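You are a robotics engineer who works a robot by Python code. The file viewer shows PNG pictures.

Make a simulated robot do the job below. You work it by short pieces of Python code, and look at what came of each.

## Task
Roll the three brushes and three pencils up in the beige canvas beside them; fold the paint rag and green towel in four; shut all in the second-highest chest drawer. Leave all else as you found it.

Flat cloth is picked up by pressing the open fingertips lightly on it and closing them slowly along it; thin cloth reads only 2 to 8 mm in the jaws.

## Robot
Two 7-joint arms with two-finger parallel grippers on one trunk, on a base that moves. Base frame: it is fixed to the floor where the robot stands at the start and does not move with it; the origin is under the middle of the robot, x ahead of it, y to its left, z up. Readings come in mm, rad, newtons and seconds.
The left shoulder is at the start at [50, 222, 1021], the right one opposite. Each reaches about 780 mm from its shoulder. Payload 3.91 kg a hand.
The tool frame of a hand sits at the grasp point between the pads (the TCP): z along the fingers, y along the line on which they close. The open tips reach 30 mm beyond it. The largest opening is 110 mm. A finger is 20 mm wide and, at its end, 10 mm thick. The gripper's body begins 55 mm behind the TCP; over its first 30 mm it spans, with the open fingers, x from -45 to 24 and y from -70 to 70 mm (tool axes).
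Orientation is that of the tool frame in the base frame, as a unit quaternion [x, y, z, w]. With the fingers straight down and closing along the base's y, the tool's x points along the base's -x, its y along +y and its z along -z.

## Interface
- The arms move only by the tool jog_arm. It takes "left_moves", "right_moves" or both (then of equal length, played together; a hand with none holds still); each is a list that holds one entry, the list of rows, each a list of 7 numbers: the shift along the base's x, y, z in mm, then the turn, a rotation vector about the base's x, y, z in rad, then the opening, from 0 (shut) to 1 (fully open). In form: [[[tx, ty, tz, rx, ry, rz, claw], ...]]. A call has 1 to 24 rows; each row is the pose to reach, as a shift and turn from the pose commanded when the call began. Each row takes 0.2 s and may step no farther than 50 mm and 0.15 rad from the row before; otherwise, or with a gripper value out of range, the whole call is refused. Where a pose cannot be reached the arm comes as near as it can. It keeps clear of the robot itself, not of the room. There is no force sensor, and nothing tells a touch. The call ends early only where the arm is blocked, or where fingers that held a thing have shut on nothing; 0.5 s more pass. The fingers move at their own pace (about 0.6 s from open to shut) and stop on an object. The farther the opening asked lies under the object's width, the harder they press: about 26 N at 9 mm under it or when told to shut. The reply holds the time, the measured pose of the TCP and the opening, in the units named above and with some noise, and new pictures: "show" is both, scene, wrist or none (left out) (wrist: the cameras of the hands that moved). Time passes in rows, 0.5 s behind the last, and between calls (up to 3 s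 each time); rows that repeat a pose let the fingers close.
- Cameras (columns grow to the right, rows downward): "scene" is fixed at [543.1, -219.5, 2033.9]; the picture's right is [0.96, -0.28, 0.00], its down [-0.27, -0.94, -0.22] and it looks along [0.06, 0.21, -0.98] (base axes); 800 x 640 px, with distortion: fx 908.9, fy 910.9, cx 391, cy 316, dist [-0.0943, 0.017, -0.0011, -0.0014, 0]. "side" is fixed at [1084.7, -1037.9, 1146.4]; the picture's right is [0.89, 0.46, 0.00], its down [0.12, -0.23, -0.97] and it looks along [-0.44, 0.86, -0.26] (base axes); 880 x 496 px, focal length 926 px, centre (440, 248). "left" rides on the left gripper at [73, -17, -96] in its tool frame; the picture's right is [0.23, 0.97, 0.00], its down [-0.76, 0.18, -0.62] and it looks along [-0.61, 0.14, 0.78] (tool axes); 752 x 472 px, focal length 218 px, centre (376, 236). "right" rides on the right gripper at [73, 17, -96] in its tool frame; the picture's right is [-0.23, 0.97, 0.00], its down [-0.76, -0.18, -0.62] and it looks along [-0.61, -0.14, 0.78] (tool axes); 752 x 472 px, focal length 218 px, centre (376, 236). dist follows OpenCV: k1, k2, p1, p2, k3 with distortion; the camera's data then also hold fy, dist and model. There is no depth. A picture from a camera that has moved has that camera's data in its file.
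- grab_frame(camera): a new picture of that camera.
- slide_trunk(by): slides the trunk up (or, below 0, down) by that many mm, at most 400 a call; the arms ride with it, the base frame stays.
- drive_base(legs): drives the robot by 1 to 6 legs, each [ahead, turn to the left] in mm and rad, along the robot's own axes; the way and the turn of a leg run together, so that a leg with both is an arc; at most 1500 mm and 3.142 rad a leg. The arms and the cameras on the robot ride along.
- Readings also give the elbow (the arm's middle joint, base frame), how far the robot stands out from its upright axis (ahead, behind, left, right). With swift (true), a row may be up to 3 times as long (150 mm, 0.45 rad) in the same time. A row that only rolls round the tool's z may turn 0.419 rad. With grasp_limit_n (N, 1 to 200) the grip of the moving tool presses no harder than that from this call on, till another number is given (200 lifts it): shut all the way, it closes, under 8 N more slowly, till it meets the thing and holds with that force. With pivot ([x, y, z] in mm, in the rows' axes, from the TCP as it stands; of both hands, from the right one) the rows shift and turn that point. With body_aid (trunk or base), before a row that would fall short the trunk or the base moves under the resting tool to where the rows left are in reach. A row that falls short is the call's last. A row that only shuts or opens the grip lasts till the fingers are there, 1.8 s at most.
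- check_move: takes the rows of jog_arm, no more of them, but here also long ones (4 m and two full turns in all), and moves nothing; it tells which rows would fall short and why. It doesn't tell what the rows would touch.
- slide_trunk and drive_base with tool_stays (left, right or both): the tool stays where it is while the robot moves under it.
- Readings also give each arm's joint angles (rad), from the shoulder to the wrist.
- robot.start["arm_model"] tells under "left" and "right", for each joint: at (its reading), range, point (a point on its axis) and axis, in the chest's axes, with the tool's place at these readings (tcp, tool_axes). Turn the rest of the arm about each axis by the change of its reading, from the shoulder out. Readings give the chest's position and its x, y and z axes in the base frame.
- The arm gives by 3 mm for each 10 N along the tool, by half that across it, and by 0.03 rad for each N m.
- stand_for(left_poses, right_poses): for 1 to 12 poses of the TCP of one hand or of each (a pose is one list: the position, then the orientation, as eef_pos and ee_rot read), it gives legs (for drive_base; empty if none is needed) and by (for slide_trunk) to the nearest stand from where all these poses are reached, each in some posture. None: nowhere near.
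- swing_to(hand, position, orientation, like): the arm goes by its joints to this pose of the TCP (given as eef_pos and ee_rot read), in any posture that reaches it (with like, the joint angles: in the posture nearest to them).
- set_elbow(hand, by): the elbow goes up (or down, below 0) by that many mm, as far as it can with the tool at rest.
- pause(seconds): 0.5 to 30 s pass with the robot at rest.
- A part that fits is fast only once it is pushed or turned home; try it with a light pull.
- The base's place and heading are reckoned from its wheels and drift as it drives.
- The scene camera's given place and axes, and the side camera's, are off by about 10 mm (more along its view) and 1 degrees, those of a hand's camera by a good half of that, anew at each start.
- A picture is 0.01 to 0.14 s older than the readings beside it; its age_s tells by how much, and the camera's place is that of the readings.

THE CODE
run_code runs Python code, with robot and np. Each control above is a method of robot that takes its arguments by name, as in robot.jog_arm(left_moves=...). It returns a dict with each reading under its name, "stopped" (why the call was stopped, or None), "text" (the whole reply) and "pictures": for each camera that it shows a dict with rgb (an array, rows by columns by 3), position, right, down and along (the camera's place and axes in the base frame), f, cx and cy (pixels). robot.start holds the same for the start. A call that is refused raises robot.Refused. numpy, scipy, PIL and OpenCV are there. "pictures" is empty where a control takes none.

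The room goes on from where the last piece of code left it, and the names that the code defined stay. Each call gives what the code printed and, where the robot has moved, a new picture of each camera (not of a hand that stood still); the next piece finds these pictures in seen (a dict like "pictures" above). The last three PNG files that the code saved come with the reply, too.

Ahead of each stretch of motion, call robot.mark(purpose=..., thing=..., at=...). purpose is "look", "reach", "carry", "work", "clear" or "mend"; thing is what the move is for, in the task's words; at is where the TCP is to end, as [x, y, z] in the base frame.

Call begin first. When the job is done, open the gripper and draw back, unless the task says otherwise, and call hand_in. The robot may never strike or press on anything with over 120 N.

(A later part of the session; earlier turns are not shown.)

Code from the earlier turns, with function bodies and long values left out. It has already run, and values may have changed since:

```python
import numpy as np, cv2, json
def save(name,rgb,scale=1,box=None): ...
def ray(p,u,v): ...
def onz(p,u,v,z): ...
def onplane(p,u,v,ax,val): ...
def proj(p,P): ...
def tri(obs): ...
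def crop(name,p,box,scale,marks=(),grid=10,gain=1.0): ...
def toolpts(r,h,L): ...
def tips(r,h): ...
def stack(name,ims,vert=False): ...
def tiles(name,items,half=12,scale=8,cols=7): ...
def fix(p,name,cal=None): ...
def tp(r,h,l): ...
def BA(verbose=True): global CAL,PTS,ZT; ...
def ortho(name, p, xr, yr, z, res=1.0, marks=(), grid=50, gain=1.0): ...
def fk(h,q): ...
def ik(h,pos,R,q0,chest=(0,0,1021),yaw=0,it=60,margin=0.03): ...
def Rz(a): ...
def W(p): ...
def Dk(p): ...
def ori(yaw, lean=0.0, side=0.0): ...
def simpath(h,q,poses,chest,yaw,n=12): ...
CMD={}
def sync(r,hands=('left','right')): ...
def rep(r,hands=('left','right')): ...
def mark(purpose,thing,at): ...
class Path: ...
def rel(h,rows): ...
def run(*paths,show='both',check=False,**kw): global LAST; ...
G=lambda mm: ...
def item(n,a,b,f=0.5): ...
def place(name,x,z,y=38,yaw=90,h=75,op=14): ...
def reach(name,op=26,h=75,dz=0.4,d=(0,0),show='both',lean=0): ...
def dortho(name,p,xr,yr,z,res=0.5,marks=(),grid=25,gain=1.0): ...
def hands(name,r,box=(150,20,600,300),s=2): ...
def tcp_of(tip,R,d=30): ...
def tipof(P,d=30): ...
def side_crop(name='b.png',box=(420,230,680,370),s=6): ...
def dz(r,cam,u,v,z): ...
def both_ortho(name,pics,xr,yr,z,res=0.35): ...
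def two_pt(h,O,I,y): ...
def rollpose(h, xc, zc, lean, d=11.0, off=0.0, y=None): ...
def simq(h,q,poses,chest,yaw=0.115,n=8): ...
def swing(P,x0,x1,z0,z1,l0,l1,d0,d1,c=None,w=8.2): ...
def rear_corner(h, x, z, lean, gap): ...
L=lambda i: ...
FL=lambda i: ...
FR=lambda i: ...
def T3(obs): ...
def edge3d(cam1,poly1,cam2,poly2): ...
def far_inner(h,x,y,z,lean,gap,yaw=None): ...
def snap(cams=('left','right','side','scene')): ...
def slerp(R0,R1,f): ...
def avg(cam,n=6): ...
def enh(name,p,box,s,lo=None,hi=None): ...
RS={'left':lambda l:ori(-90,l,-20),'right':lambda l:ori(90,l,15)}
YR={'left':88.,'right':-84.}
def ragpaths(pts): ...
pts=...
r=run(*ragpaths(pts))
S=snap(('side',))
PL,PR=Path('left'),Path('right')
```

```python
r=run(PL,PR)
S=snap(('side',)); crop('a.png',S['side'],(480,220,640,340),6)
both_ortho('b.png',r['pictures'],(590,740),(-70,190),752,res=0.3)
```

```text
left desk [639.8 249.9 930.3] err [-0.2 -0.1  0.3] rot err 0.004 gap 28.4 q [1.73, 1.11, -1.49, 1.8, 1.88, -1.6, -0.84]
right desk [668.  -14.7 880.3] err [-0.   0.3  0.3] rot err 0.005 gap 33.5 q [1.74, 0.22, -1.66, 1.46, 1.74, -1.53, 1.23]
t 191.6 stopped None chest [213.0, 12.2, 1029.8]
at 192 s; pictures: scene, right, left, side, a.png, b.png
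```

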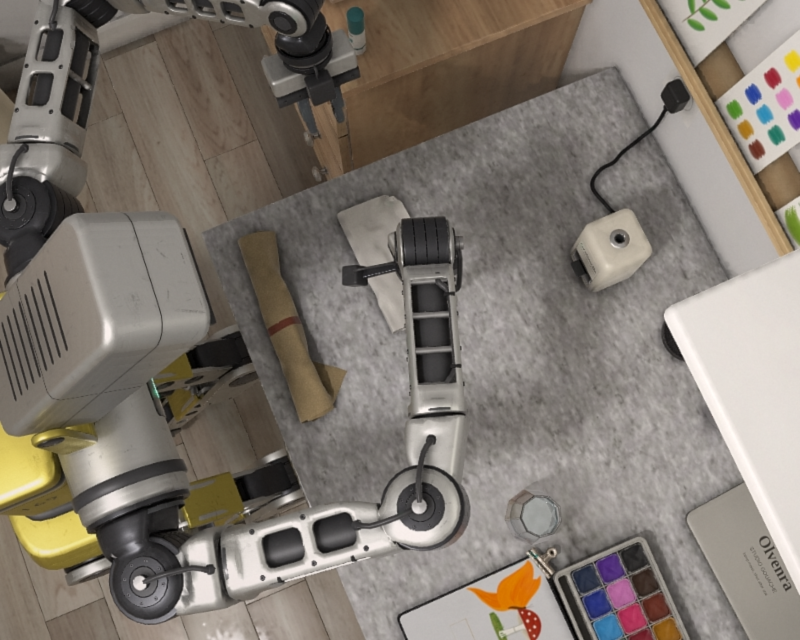

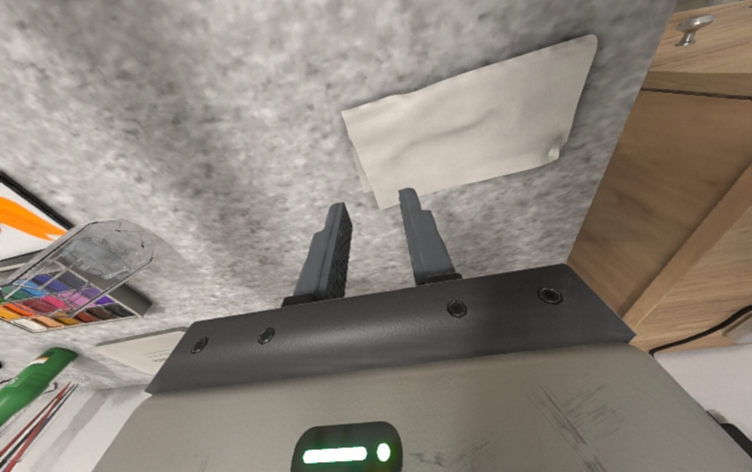

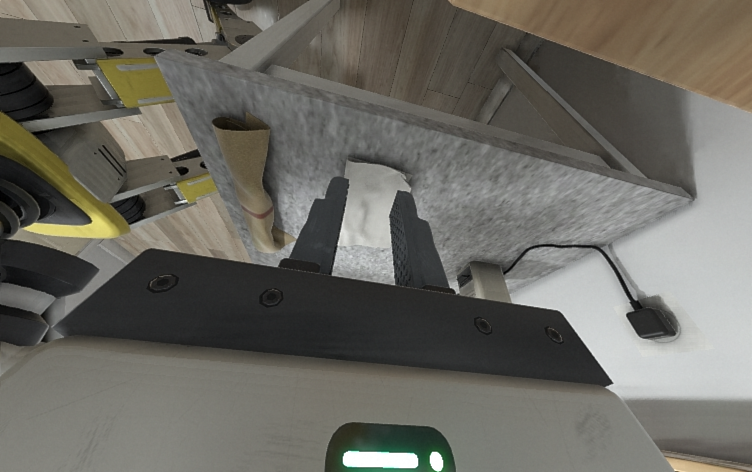

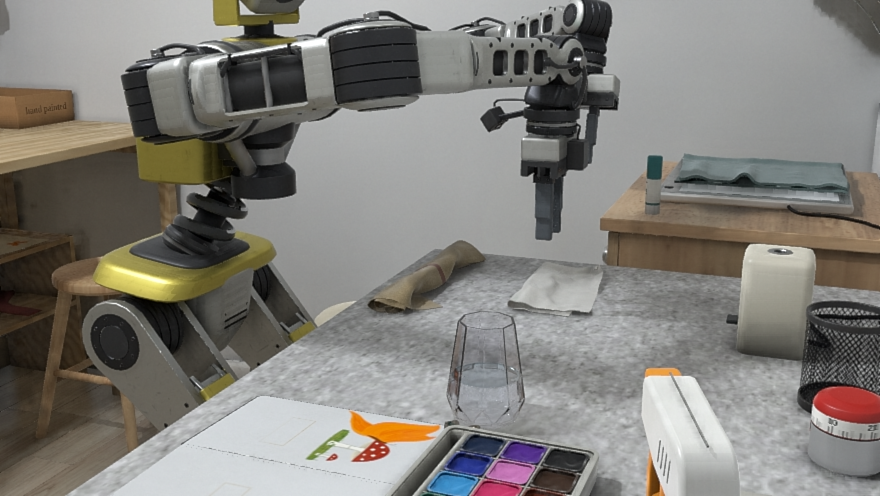

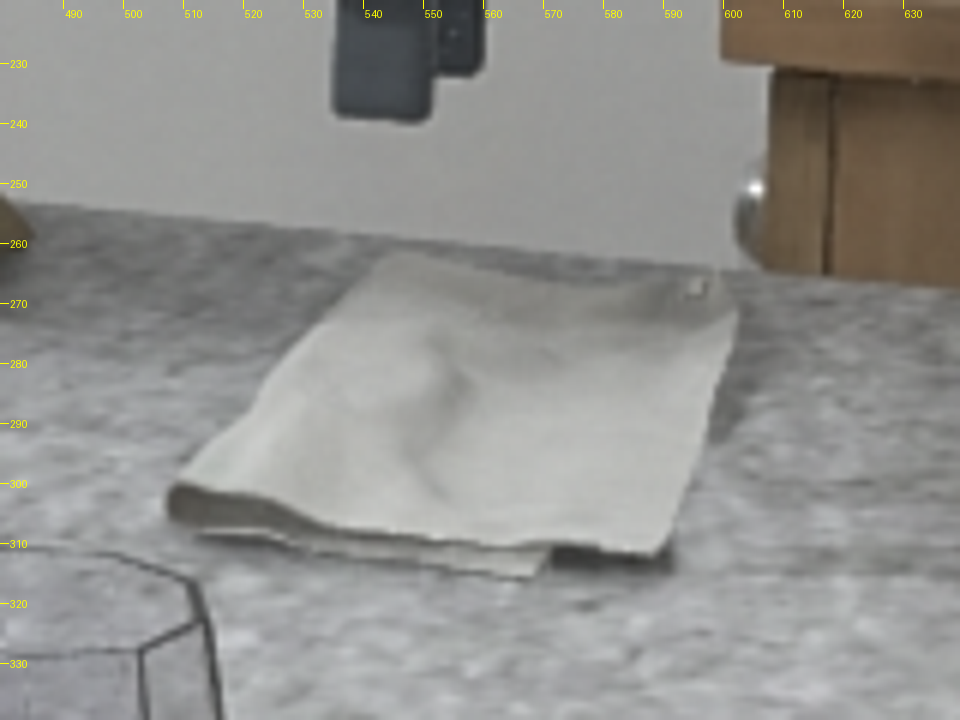

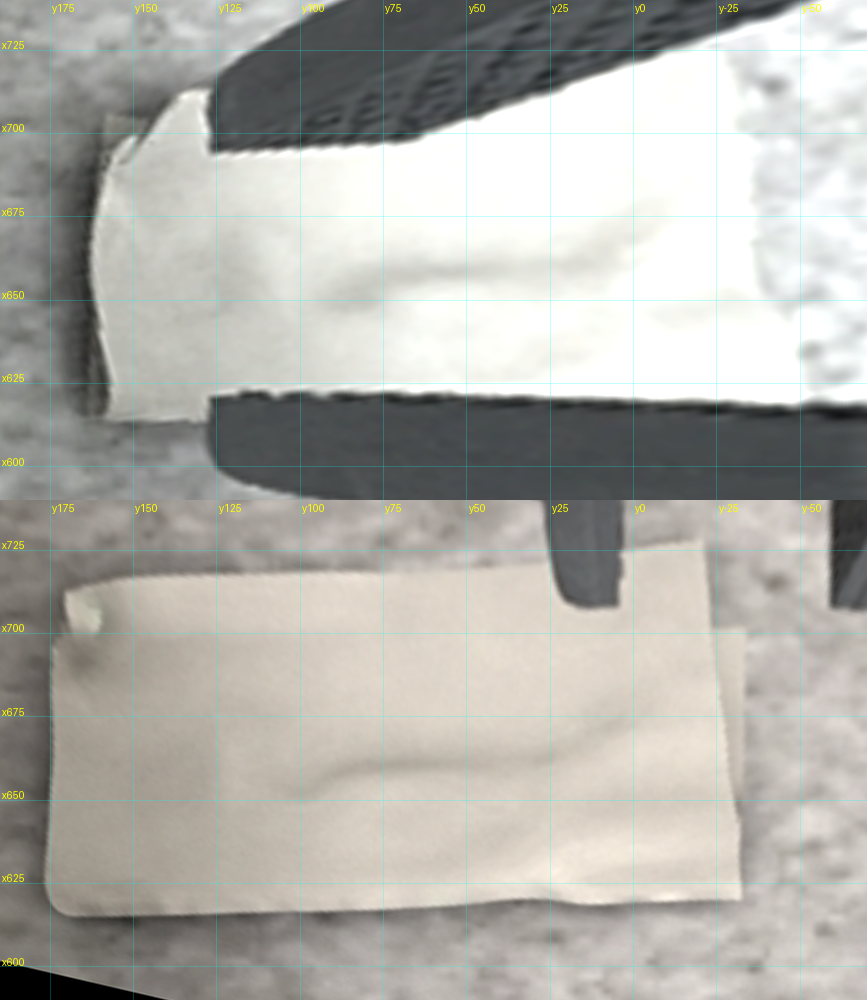

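```python
P=Path('right')
P.to(np.array([742,52,800]),ori(0),G(96),n=5,via=np.array([725,35,850]))
P.to(np.array([742,52,784]),n=1).to(np.array([738,52,780.7]),n=1).to(np.array([713,52,780.7]),n=5).hold(1)
P.to(np.array([716,52,792]),n=1).to(np.array([700,30,825]),c=G(70),n=2)
mark('work','paint rag',W(np.array([713,52,781])))
r=run(P,grasp_limit_n=200)
S=snap(('side','left')); crop('a.png',S['side'],(480,220,640,340),6)
both_ortho('b.png',{'left':S['left'],'right':r['pictures']['right']},(590,740),(-70,190),752,res=0.3)
```

```text
Traceback (most recent call last):
  File "code64", line 2, in <module>
    P.to(np.array([742,52,800]),ori(0),G(96),n=5,via=np.array([725,35,850]))
    ~~~~^^^^^^^^^^^^^^^^^^^^^^^^^^^^^^^^^^^^^^^^^^^^^^^^^^^^^^^^^^^^^^^^^^^^
  File "code12", line 8, in to
    ctrl=[s.p]+[np.array(q,float) for q in (via or [])]+[p]
                                            ^^^^^^^^^
ValueError: The truth value of an array with more than one element is ambiguous. Use a.any() or a.all()
at 192 s; pictures: none, as the robot has not moved
```

```python
P=Path('right')
P.to(np.array([742,52,800]),ori(0),G(96),n=5,via=[(725,35,850)])
P.to(np.array([742,52,784]),n=1).to(np.array([738,52,780.7]),n=1).to(np.array([713,52,780.7]),n=5).hold(1)
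P.to(np.array([716,52,792]),n=1).to(np.array([700,30,825]),c=G(70),n=2)
mark('work','paint rag',W(np.array([713,52,781])))
r=run(P,grasp_limit_n=200)
S=snap(('side','left')); crop('a.png',S['side'],(480,220,640,340),6)
both_ortho('b.png',{'left':S['left'],'right':r['pictures']['right']},(590,740),(-70,190),752,res=0.3)
```

```text
right desk [699.7  30.3 825.4] err [-0.3  0.3  0.4] rot err 0.005 gap 70.2 q [1.63, 0.02, -1.72, 1.16, 1.68, -1.46, 1.14]
t 195.2 stopped None chest [212.9, 12.2, 1029.5]
at 195 s; pictures: scene, right, side, a.png, b.png
```

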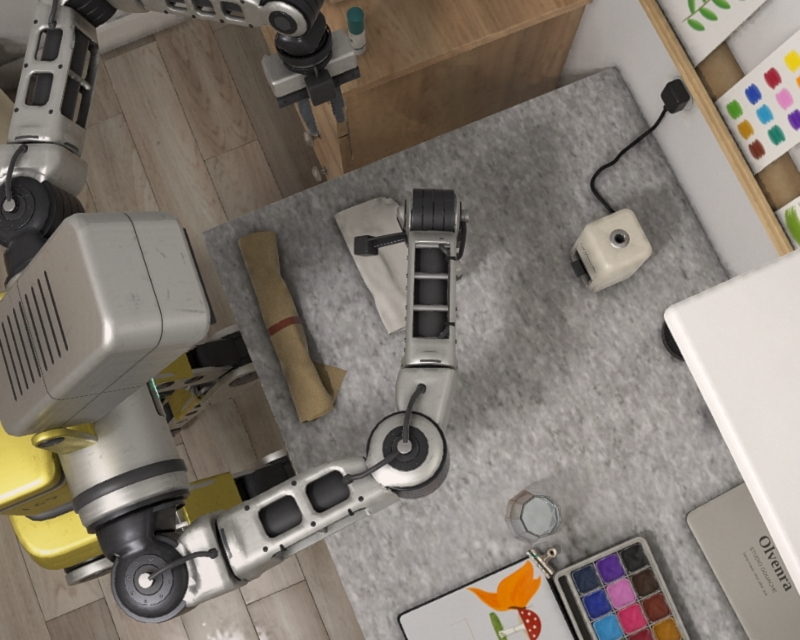

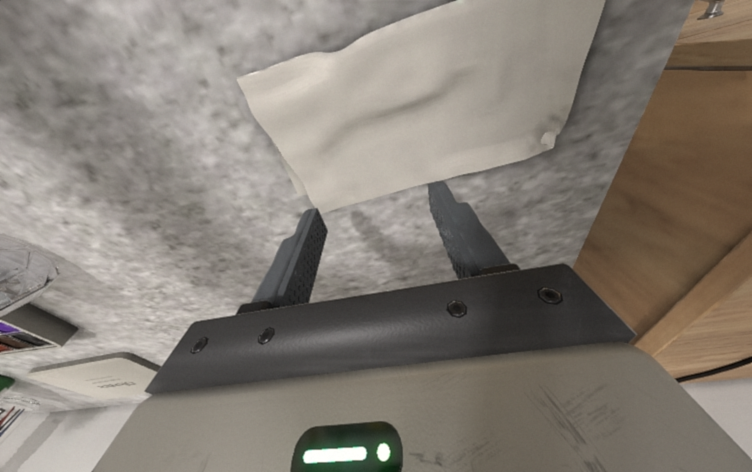

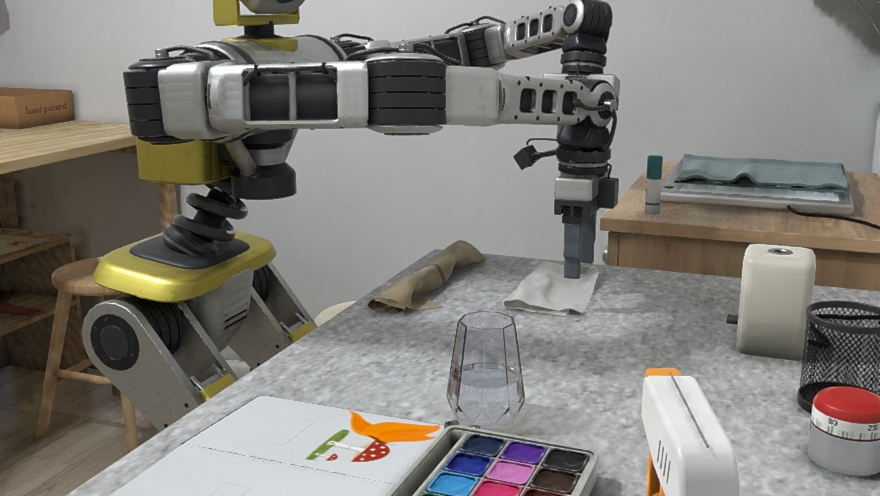

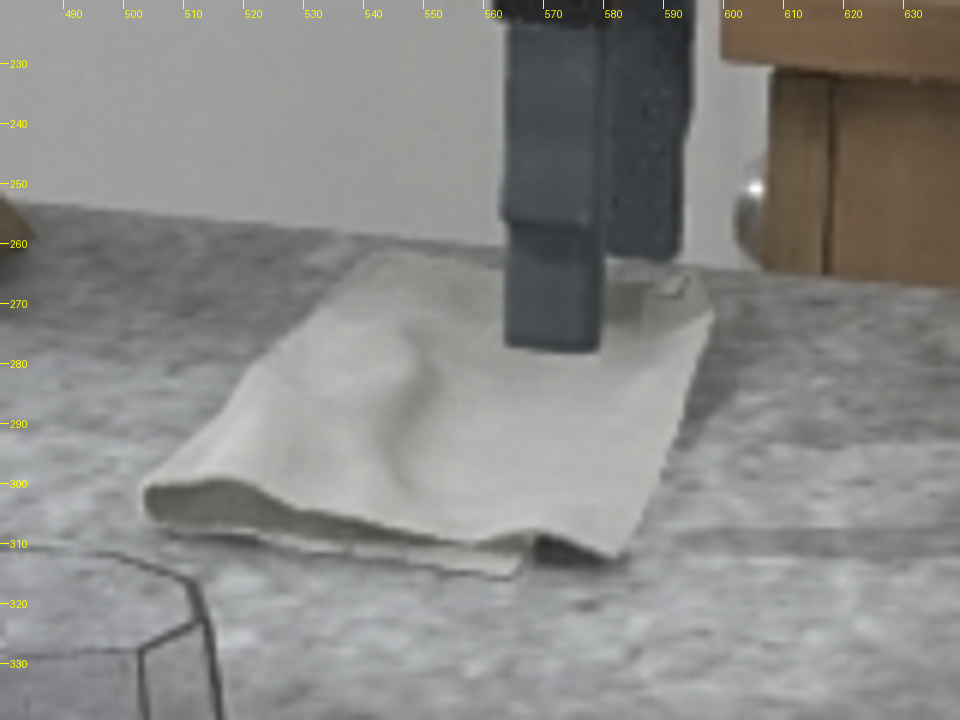

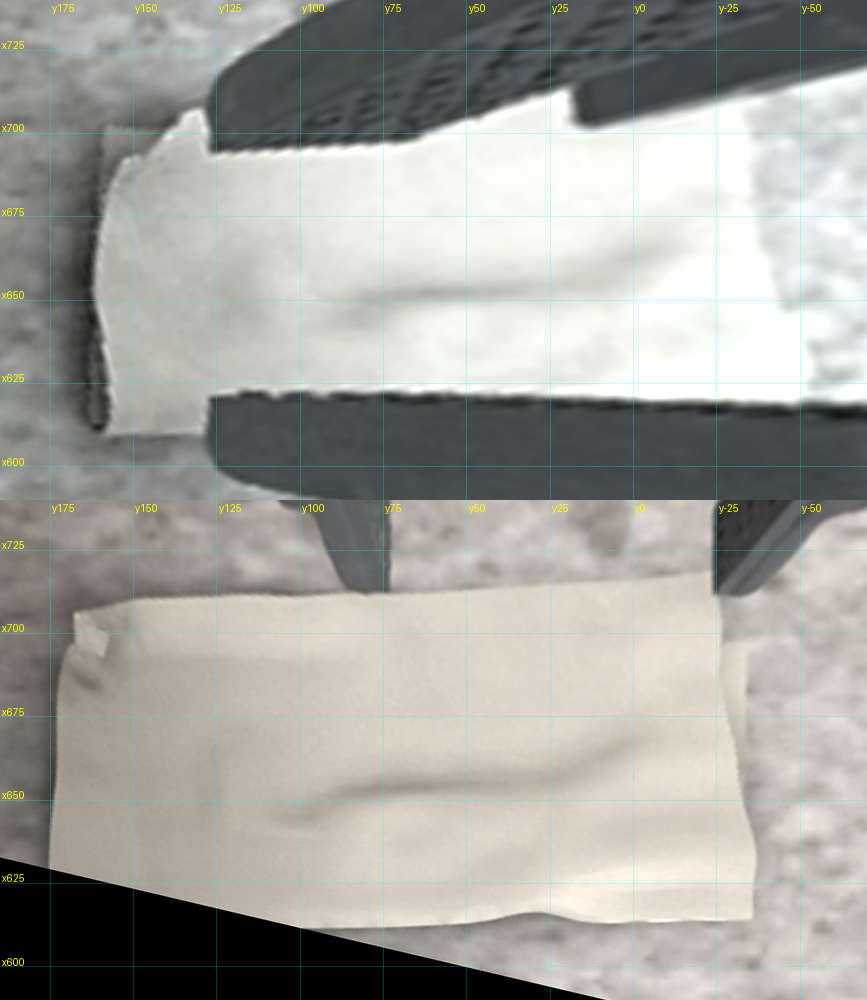

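```python
P=Path('right')
P.to(np.array([672,-7,792]),ori(0),G(34),n=3,via=[(678,0,810)])
P.to(np.array([672,-7,783]),n=1).to(np.array([672,-7,780.7]),n=1)
P.to(np.array([672,1,780.7]),c=0,n=6).hold(1,0)
P.to(np.array([672,4,790]),n=1).to(np.array([672,14,808]),n=2)
mark('reach','paint rag',W(np.array([672,-7,781])))
r=run(P)
S=snap(('side','left')); crop('a.png',S['side'],(480,220,640,340),6)
crop('b.png',r['pictures']['right'],(250,0,620,280),3)
```

```text
right desk [671.8  14.8 807.9] err [-0.3  0.8 -0.1] rot err 0.006 gap 2.9 q [1.62, 0.1, -1.75, 1.36, 1.65, -1.42, 1.24]
t 198.9 stopped None chest [212.9, 12.2, 1029.0]
at 199 s; pictures: scene, right, side, a.png, b.png
```

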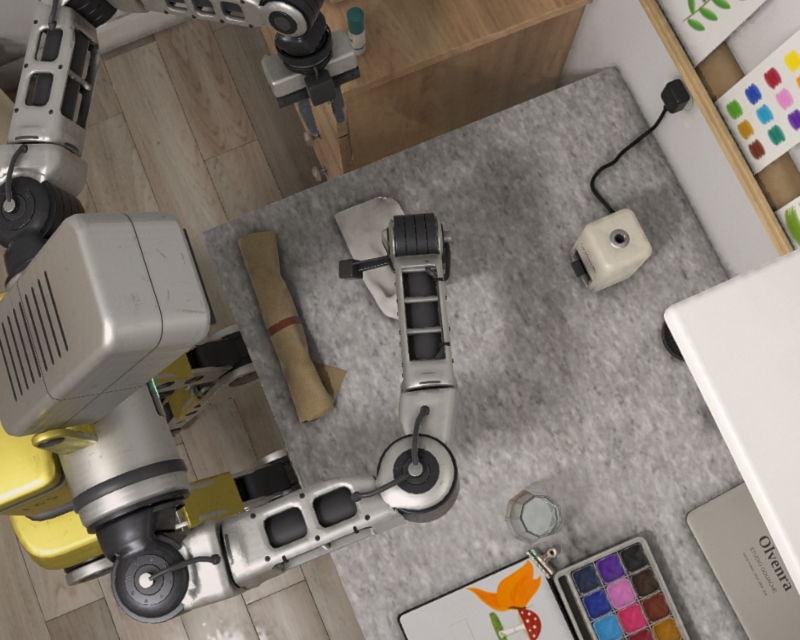

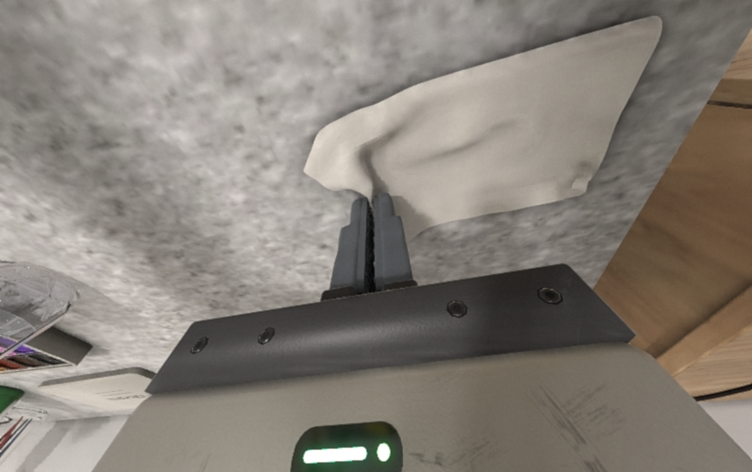

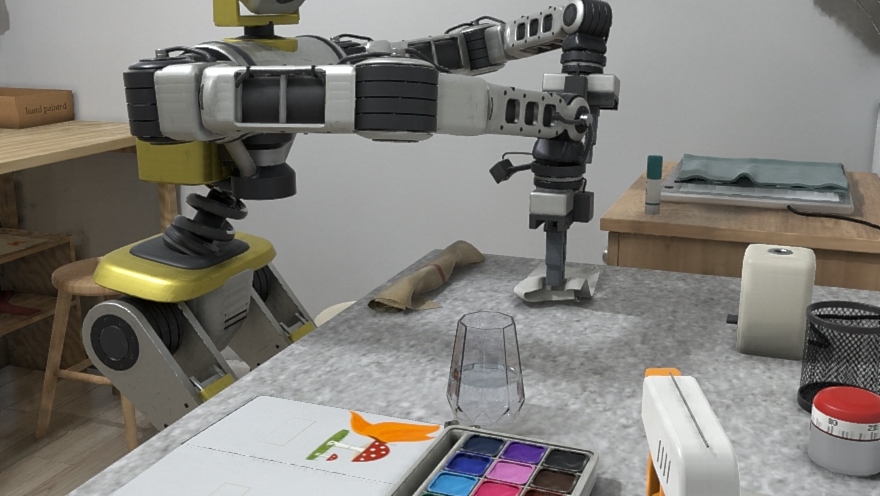

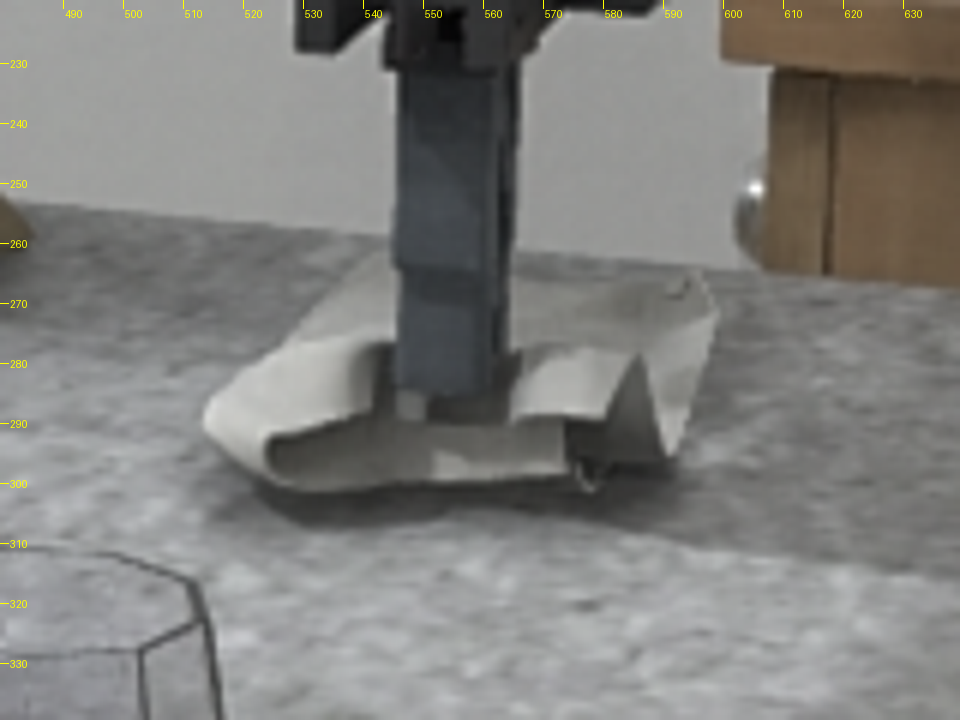

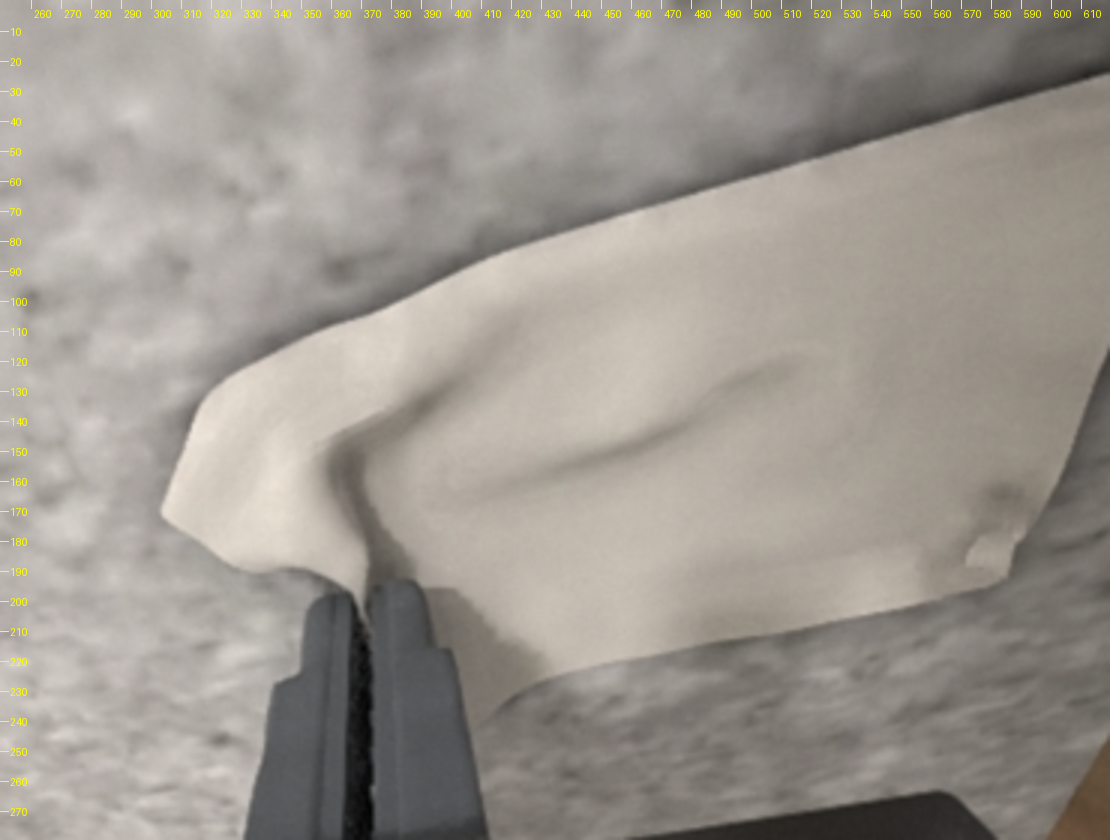

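```python
P=Path('right')
for (x,y,z,s) in [(672,24,790,-1),(671,38,801,-3),(671,55,808,-5),(670,74,808,-7),(670,92,801,-9),(669,107,790,-11),(669,116,778,-12),(669,120,768,-12)]:
    R=ori(0,0,s); P.to(tcp_of(np.array([x,y,z]),R),R,0,n=1)
mark('work','paint rag',W(P.p))
run(P,check=True)
r=run(P)
S=snap(('side','left')); crop('a.png',S['side'],(500,210,640,320),7)
crop('b.png',r['pictures']['right'],(150,0,560,280),2.5)
crop('c.png',S['left'],(300,120,450,280),5)
```

```text
check 8 rows: right hand would fall short: row 7, 8 (row 7: joint 2 at its end (1 is at the shoulder); short by 11.0 mm and 0.017 rad; no clear posture reaches the last pose from here; it does with the base 100.0 mm ahead and 0.0 to the left; it does with the tool turned by [0.262, 0.035, 0.0] rad about the base axes; with body_aid the robot looks for a place from which the rows are in reach)
right desk [668.8 116.2 815.9] err [  1.  -10.   18.6] rot err 0.019 gap 2.9 q [1.51, -0.41, -1.58, 0.72, 1.43, -1.71, 1.13]
t 200.7 stopped None chest [212.9, 12.2, 1029.4]
['right hand out of reach, approached as far as the arm can: row 7 (row 7: joint 2 at its end (1 is at the shoulder); short by 11.0 mm and 0.017 rad)']
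at 201 s; pictures: scene, right, side, a.png, b.png, c.png
```

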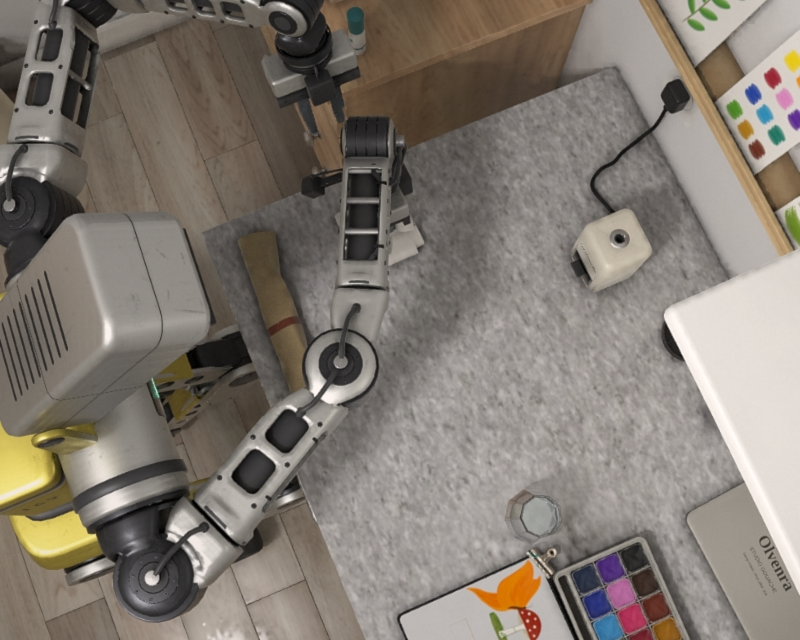

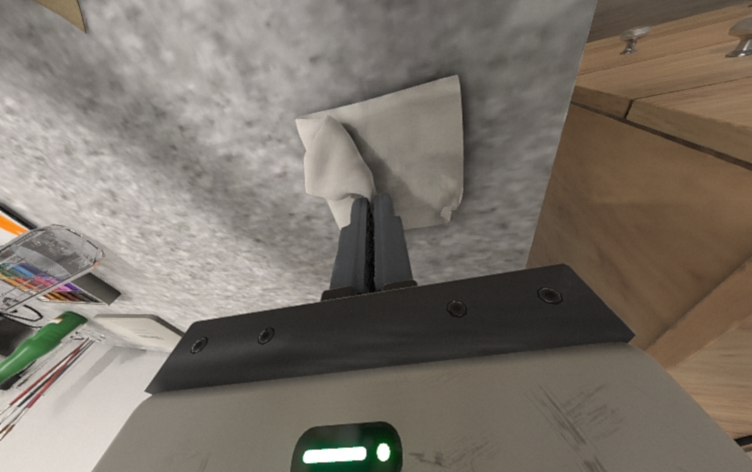

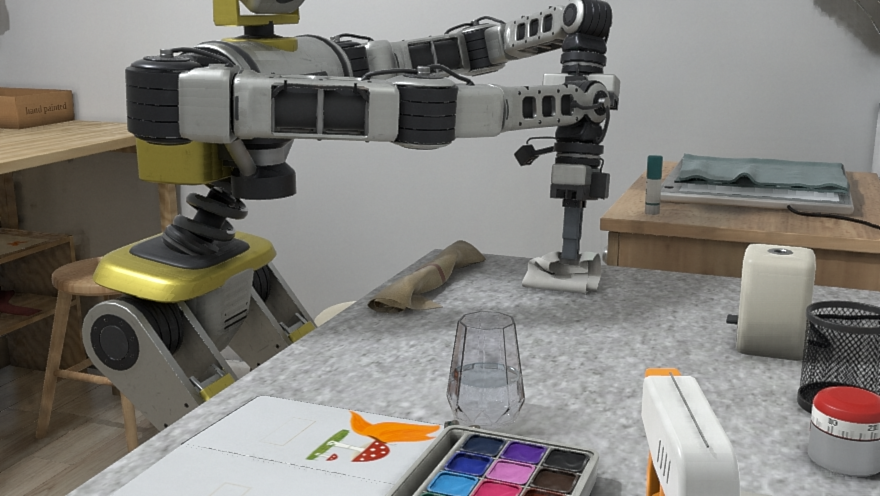

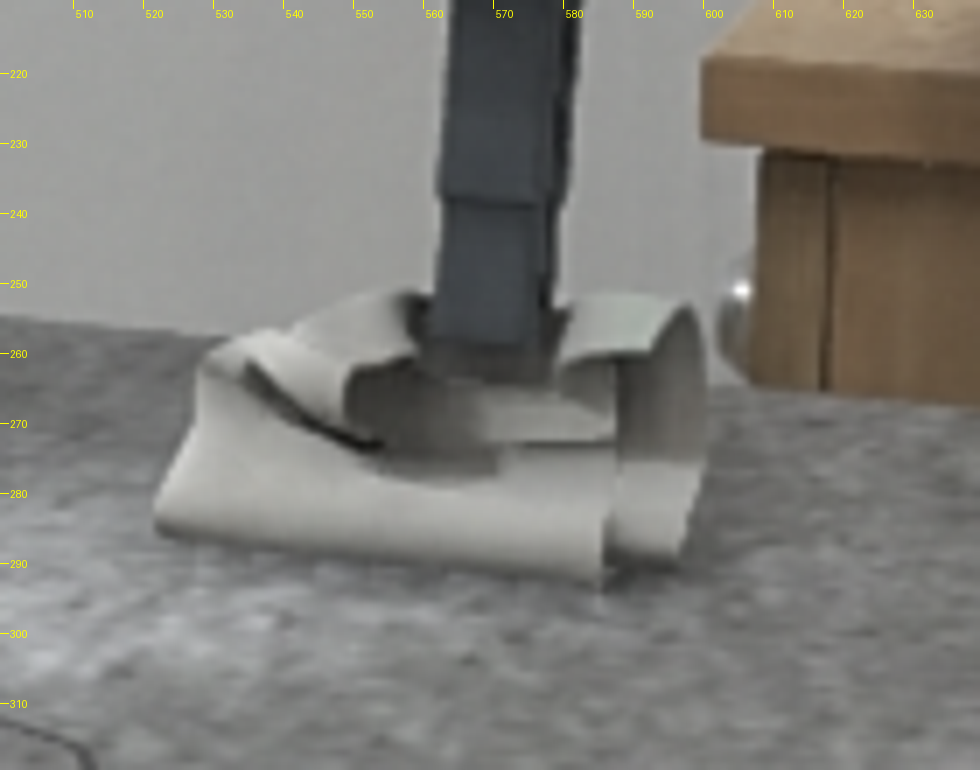

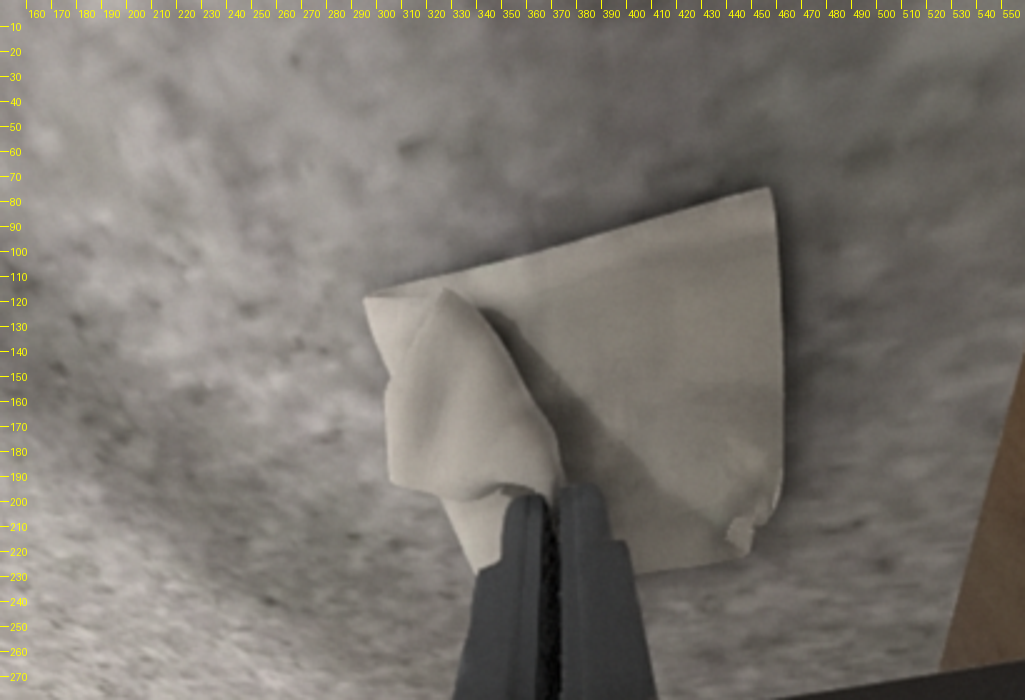

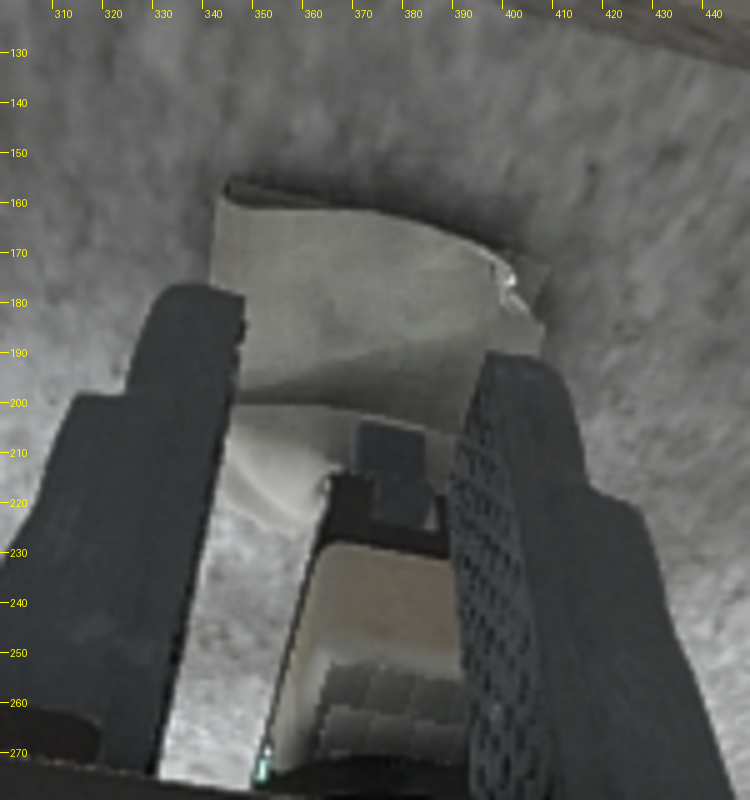

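```python
print(Dk(CMD['right']['p']))
sync(r,('right',))
print(Dk(CMD['right']['p']),tipof(Path('right')))
def fin(pts):
    P=Path('right')
    for (x,y,z,s,l,g) in pts:
        R=ori(0,l,s); P.to(tcp_of(np.array([x,y,z]),R),R,G(g) if g>0 else 0,n=1)
    return P
pts=[(669,116,779,-7,2,0),(669,121,770,-4,4,0),(669,123,764,-2,5,0)]
pts2=[(669,128,764,-1,5,14),(669,136,766,0,6,30),(669,146,771,2,7,42),(669,160,779,4,8,46),(669,172,792,6,9,46),(667,172,815,6,9,46),(662,160,845,4,8,46)]
run(fin(pts+pts2),check=True)
pr=r['pictures']['right']
dortho('a.png',fix(pr,'right'),(590,740),(30,190),758,res=0.2)
```

```text
[669.  126.2 797.3]
[668.8 116.2 815.9] [668.9 110.5 786.4]
check 10 rows: every row is in reach
at 201 s; pictures: scene, side, a.png
```

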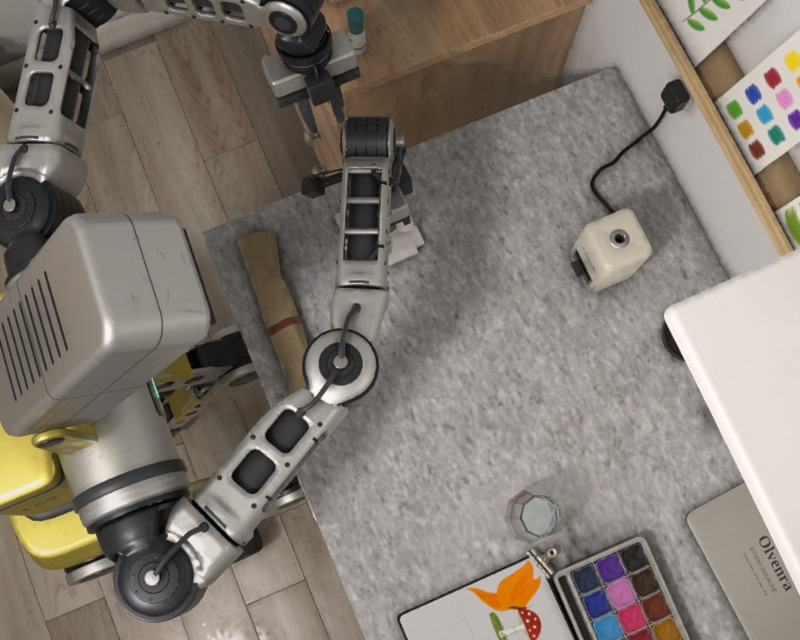

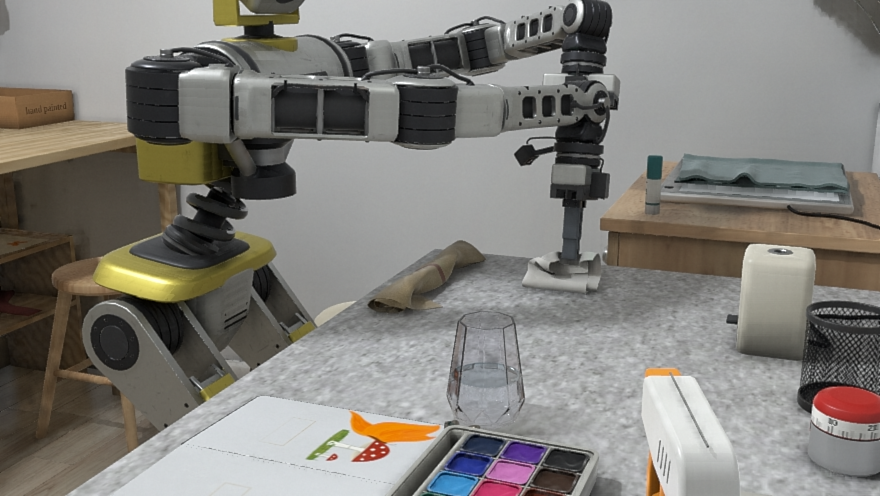

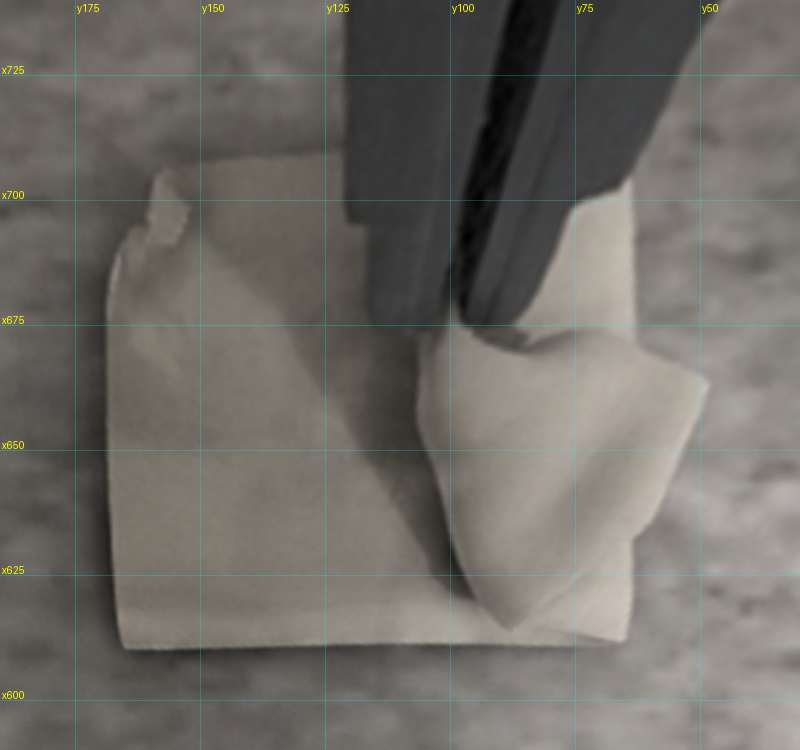

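```python
P=fin(pts+pts2)
mark('work','paint rag',W(np.array([669,123,794])))
r=run(P)
S=snap(('side','left')); crop('a.png',S['side'],(500,210,640,320),7)
crop('b.png',r['pictures']['right'],(150,0,560,280),2.5)
crop('c.png',S['left'],(300,120,450,280),5)
```

```text
right desk [657.6 157.5 874.1] err [-0.2 -0.5 -0.5] rot err 0.002 gap 46.4 q [1.56, -0.31, -1.43, 1.02, 1.38, -1.59, 1.31]
t 203.2 stopped None chest [213.0, 12.3, 1029.3]
at 203 s; pictures: scene, right, side, a.png, b.png, c.png
```

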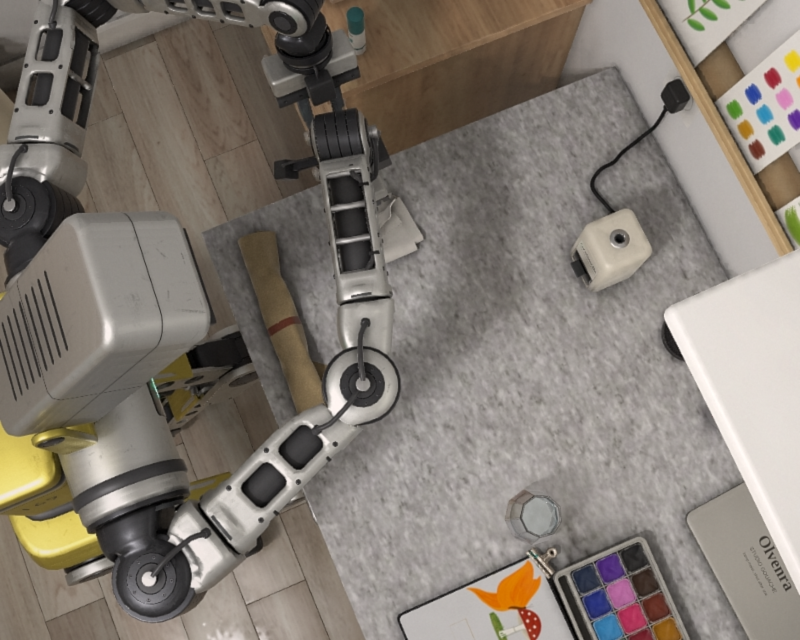

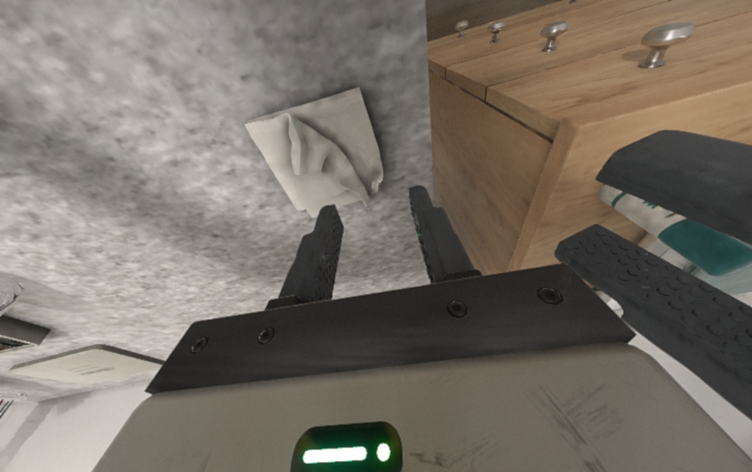

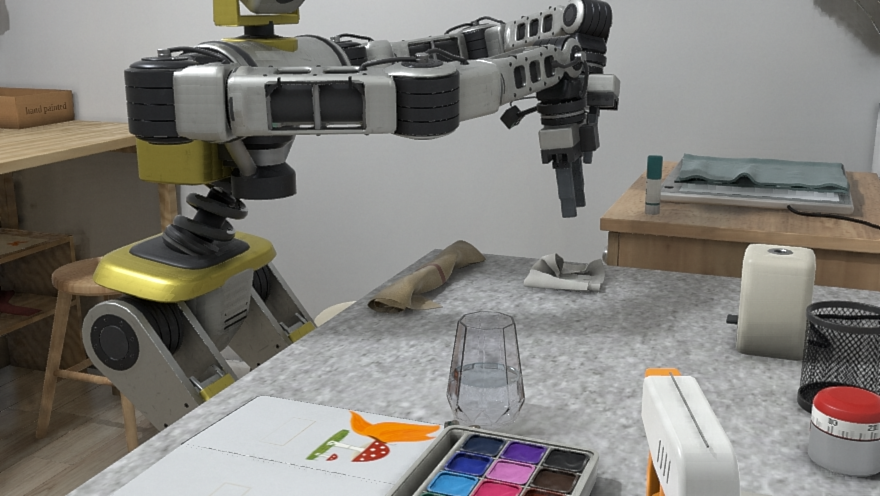

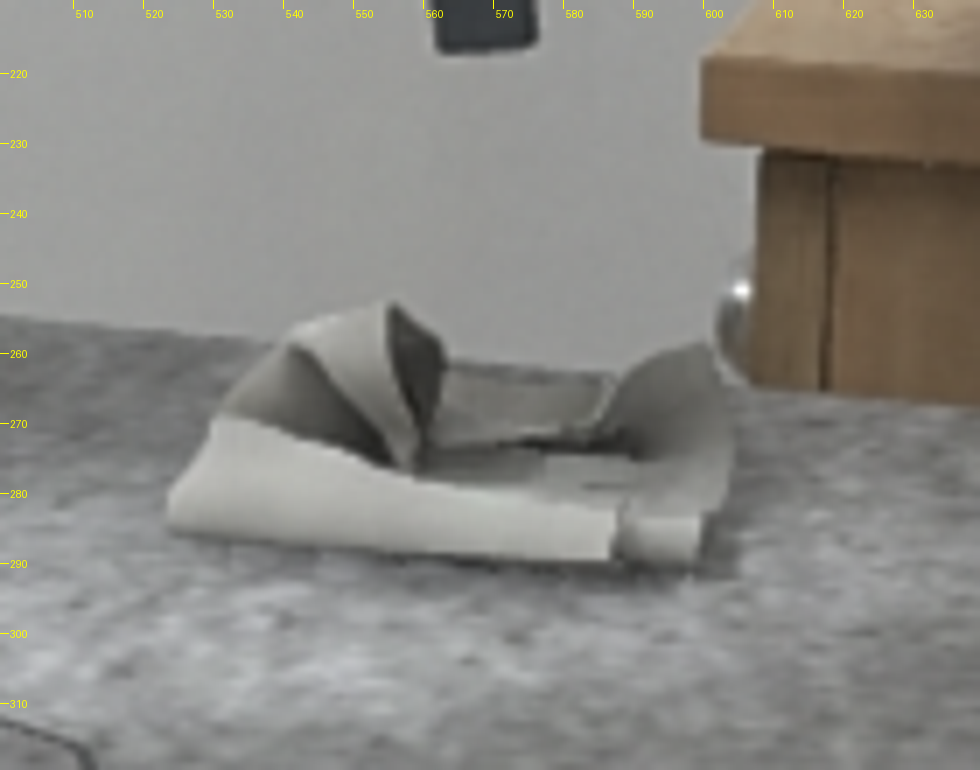

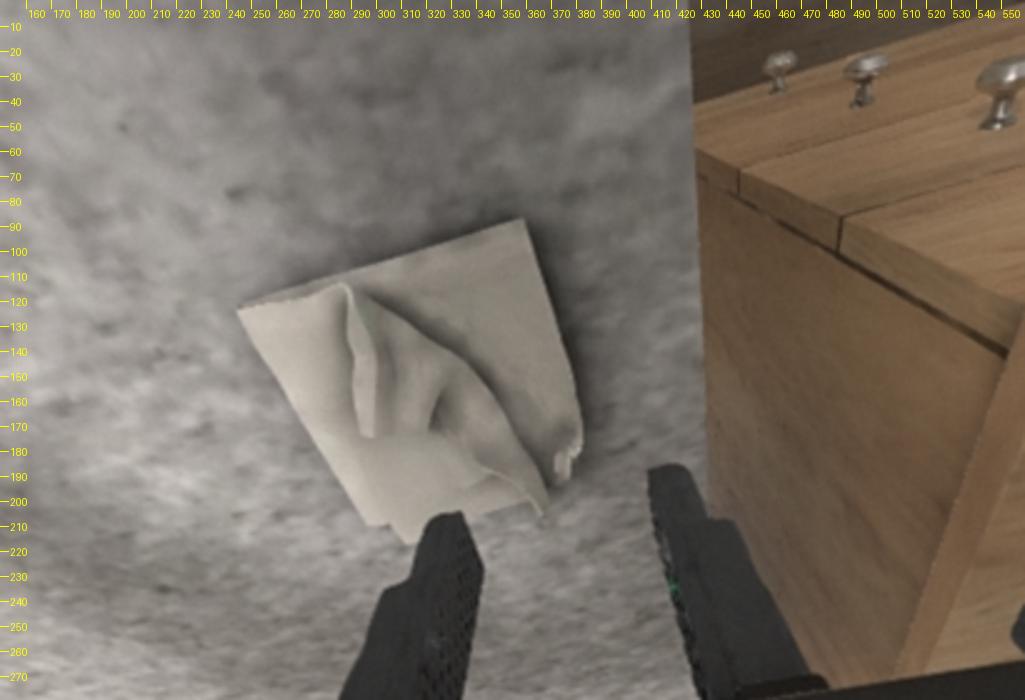

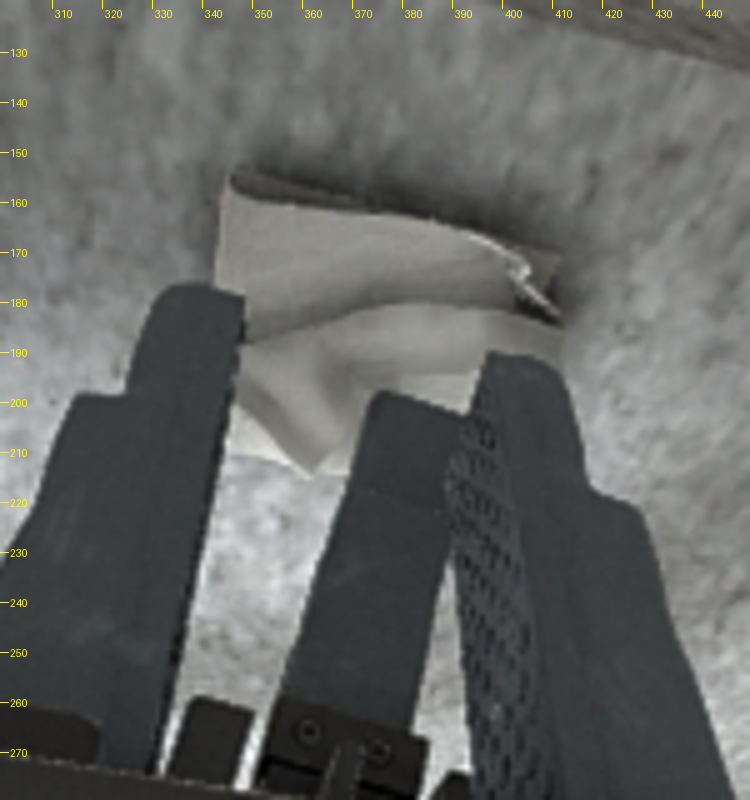

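```python
A={c:avg(c,4) for c in ('side','left','right','scene')}
F={k:fix(A[k],k) for k in A}
enh('a.png',A['right'],(230,75,400,230),6)
enh('b.png',A['side'],(515,240,615,300),10)
enh('c.png',A['left'],(330,145,420,225),10)
print(T3([(F['side'],555,253),(F['right'],297,174),(F['left'],362,214)]))
print(T3([(F['side'],541,259),(F['right'],288,114)]))
print(T3([(F['side'],531,269),(F['right'],288,114)]))
print(T3([(F['side'],599,259),(F['right'],342,187)]))
print(T3([(F['side'],523.5,283),(F['right'],245,124)]))
print(T3([(F['left'],345.5,157),(F['right'],359,88)]))
```

```text
(array([648.5, 104.7, 793.2]), [0.5, 0.1, 0.5])
(array([617.4, 116.5, 777.6]), [7.0, 7.0])
(array([612.5, 110.6, 764.4]), [0.8, 0.8])
(array([694.3, 133.8, 775.8]), [12.4, 12.4])
(array([612.7,  70.9, 754.6]), [0.7, 0.7])
(array([612.2, 168.6, 761.1]), [1.2, 1.2])
at 203 s; pictures: a.png, b.png, c.png
```

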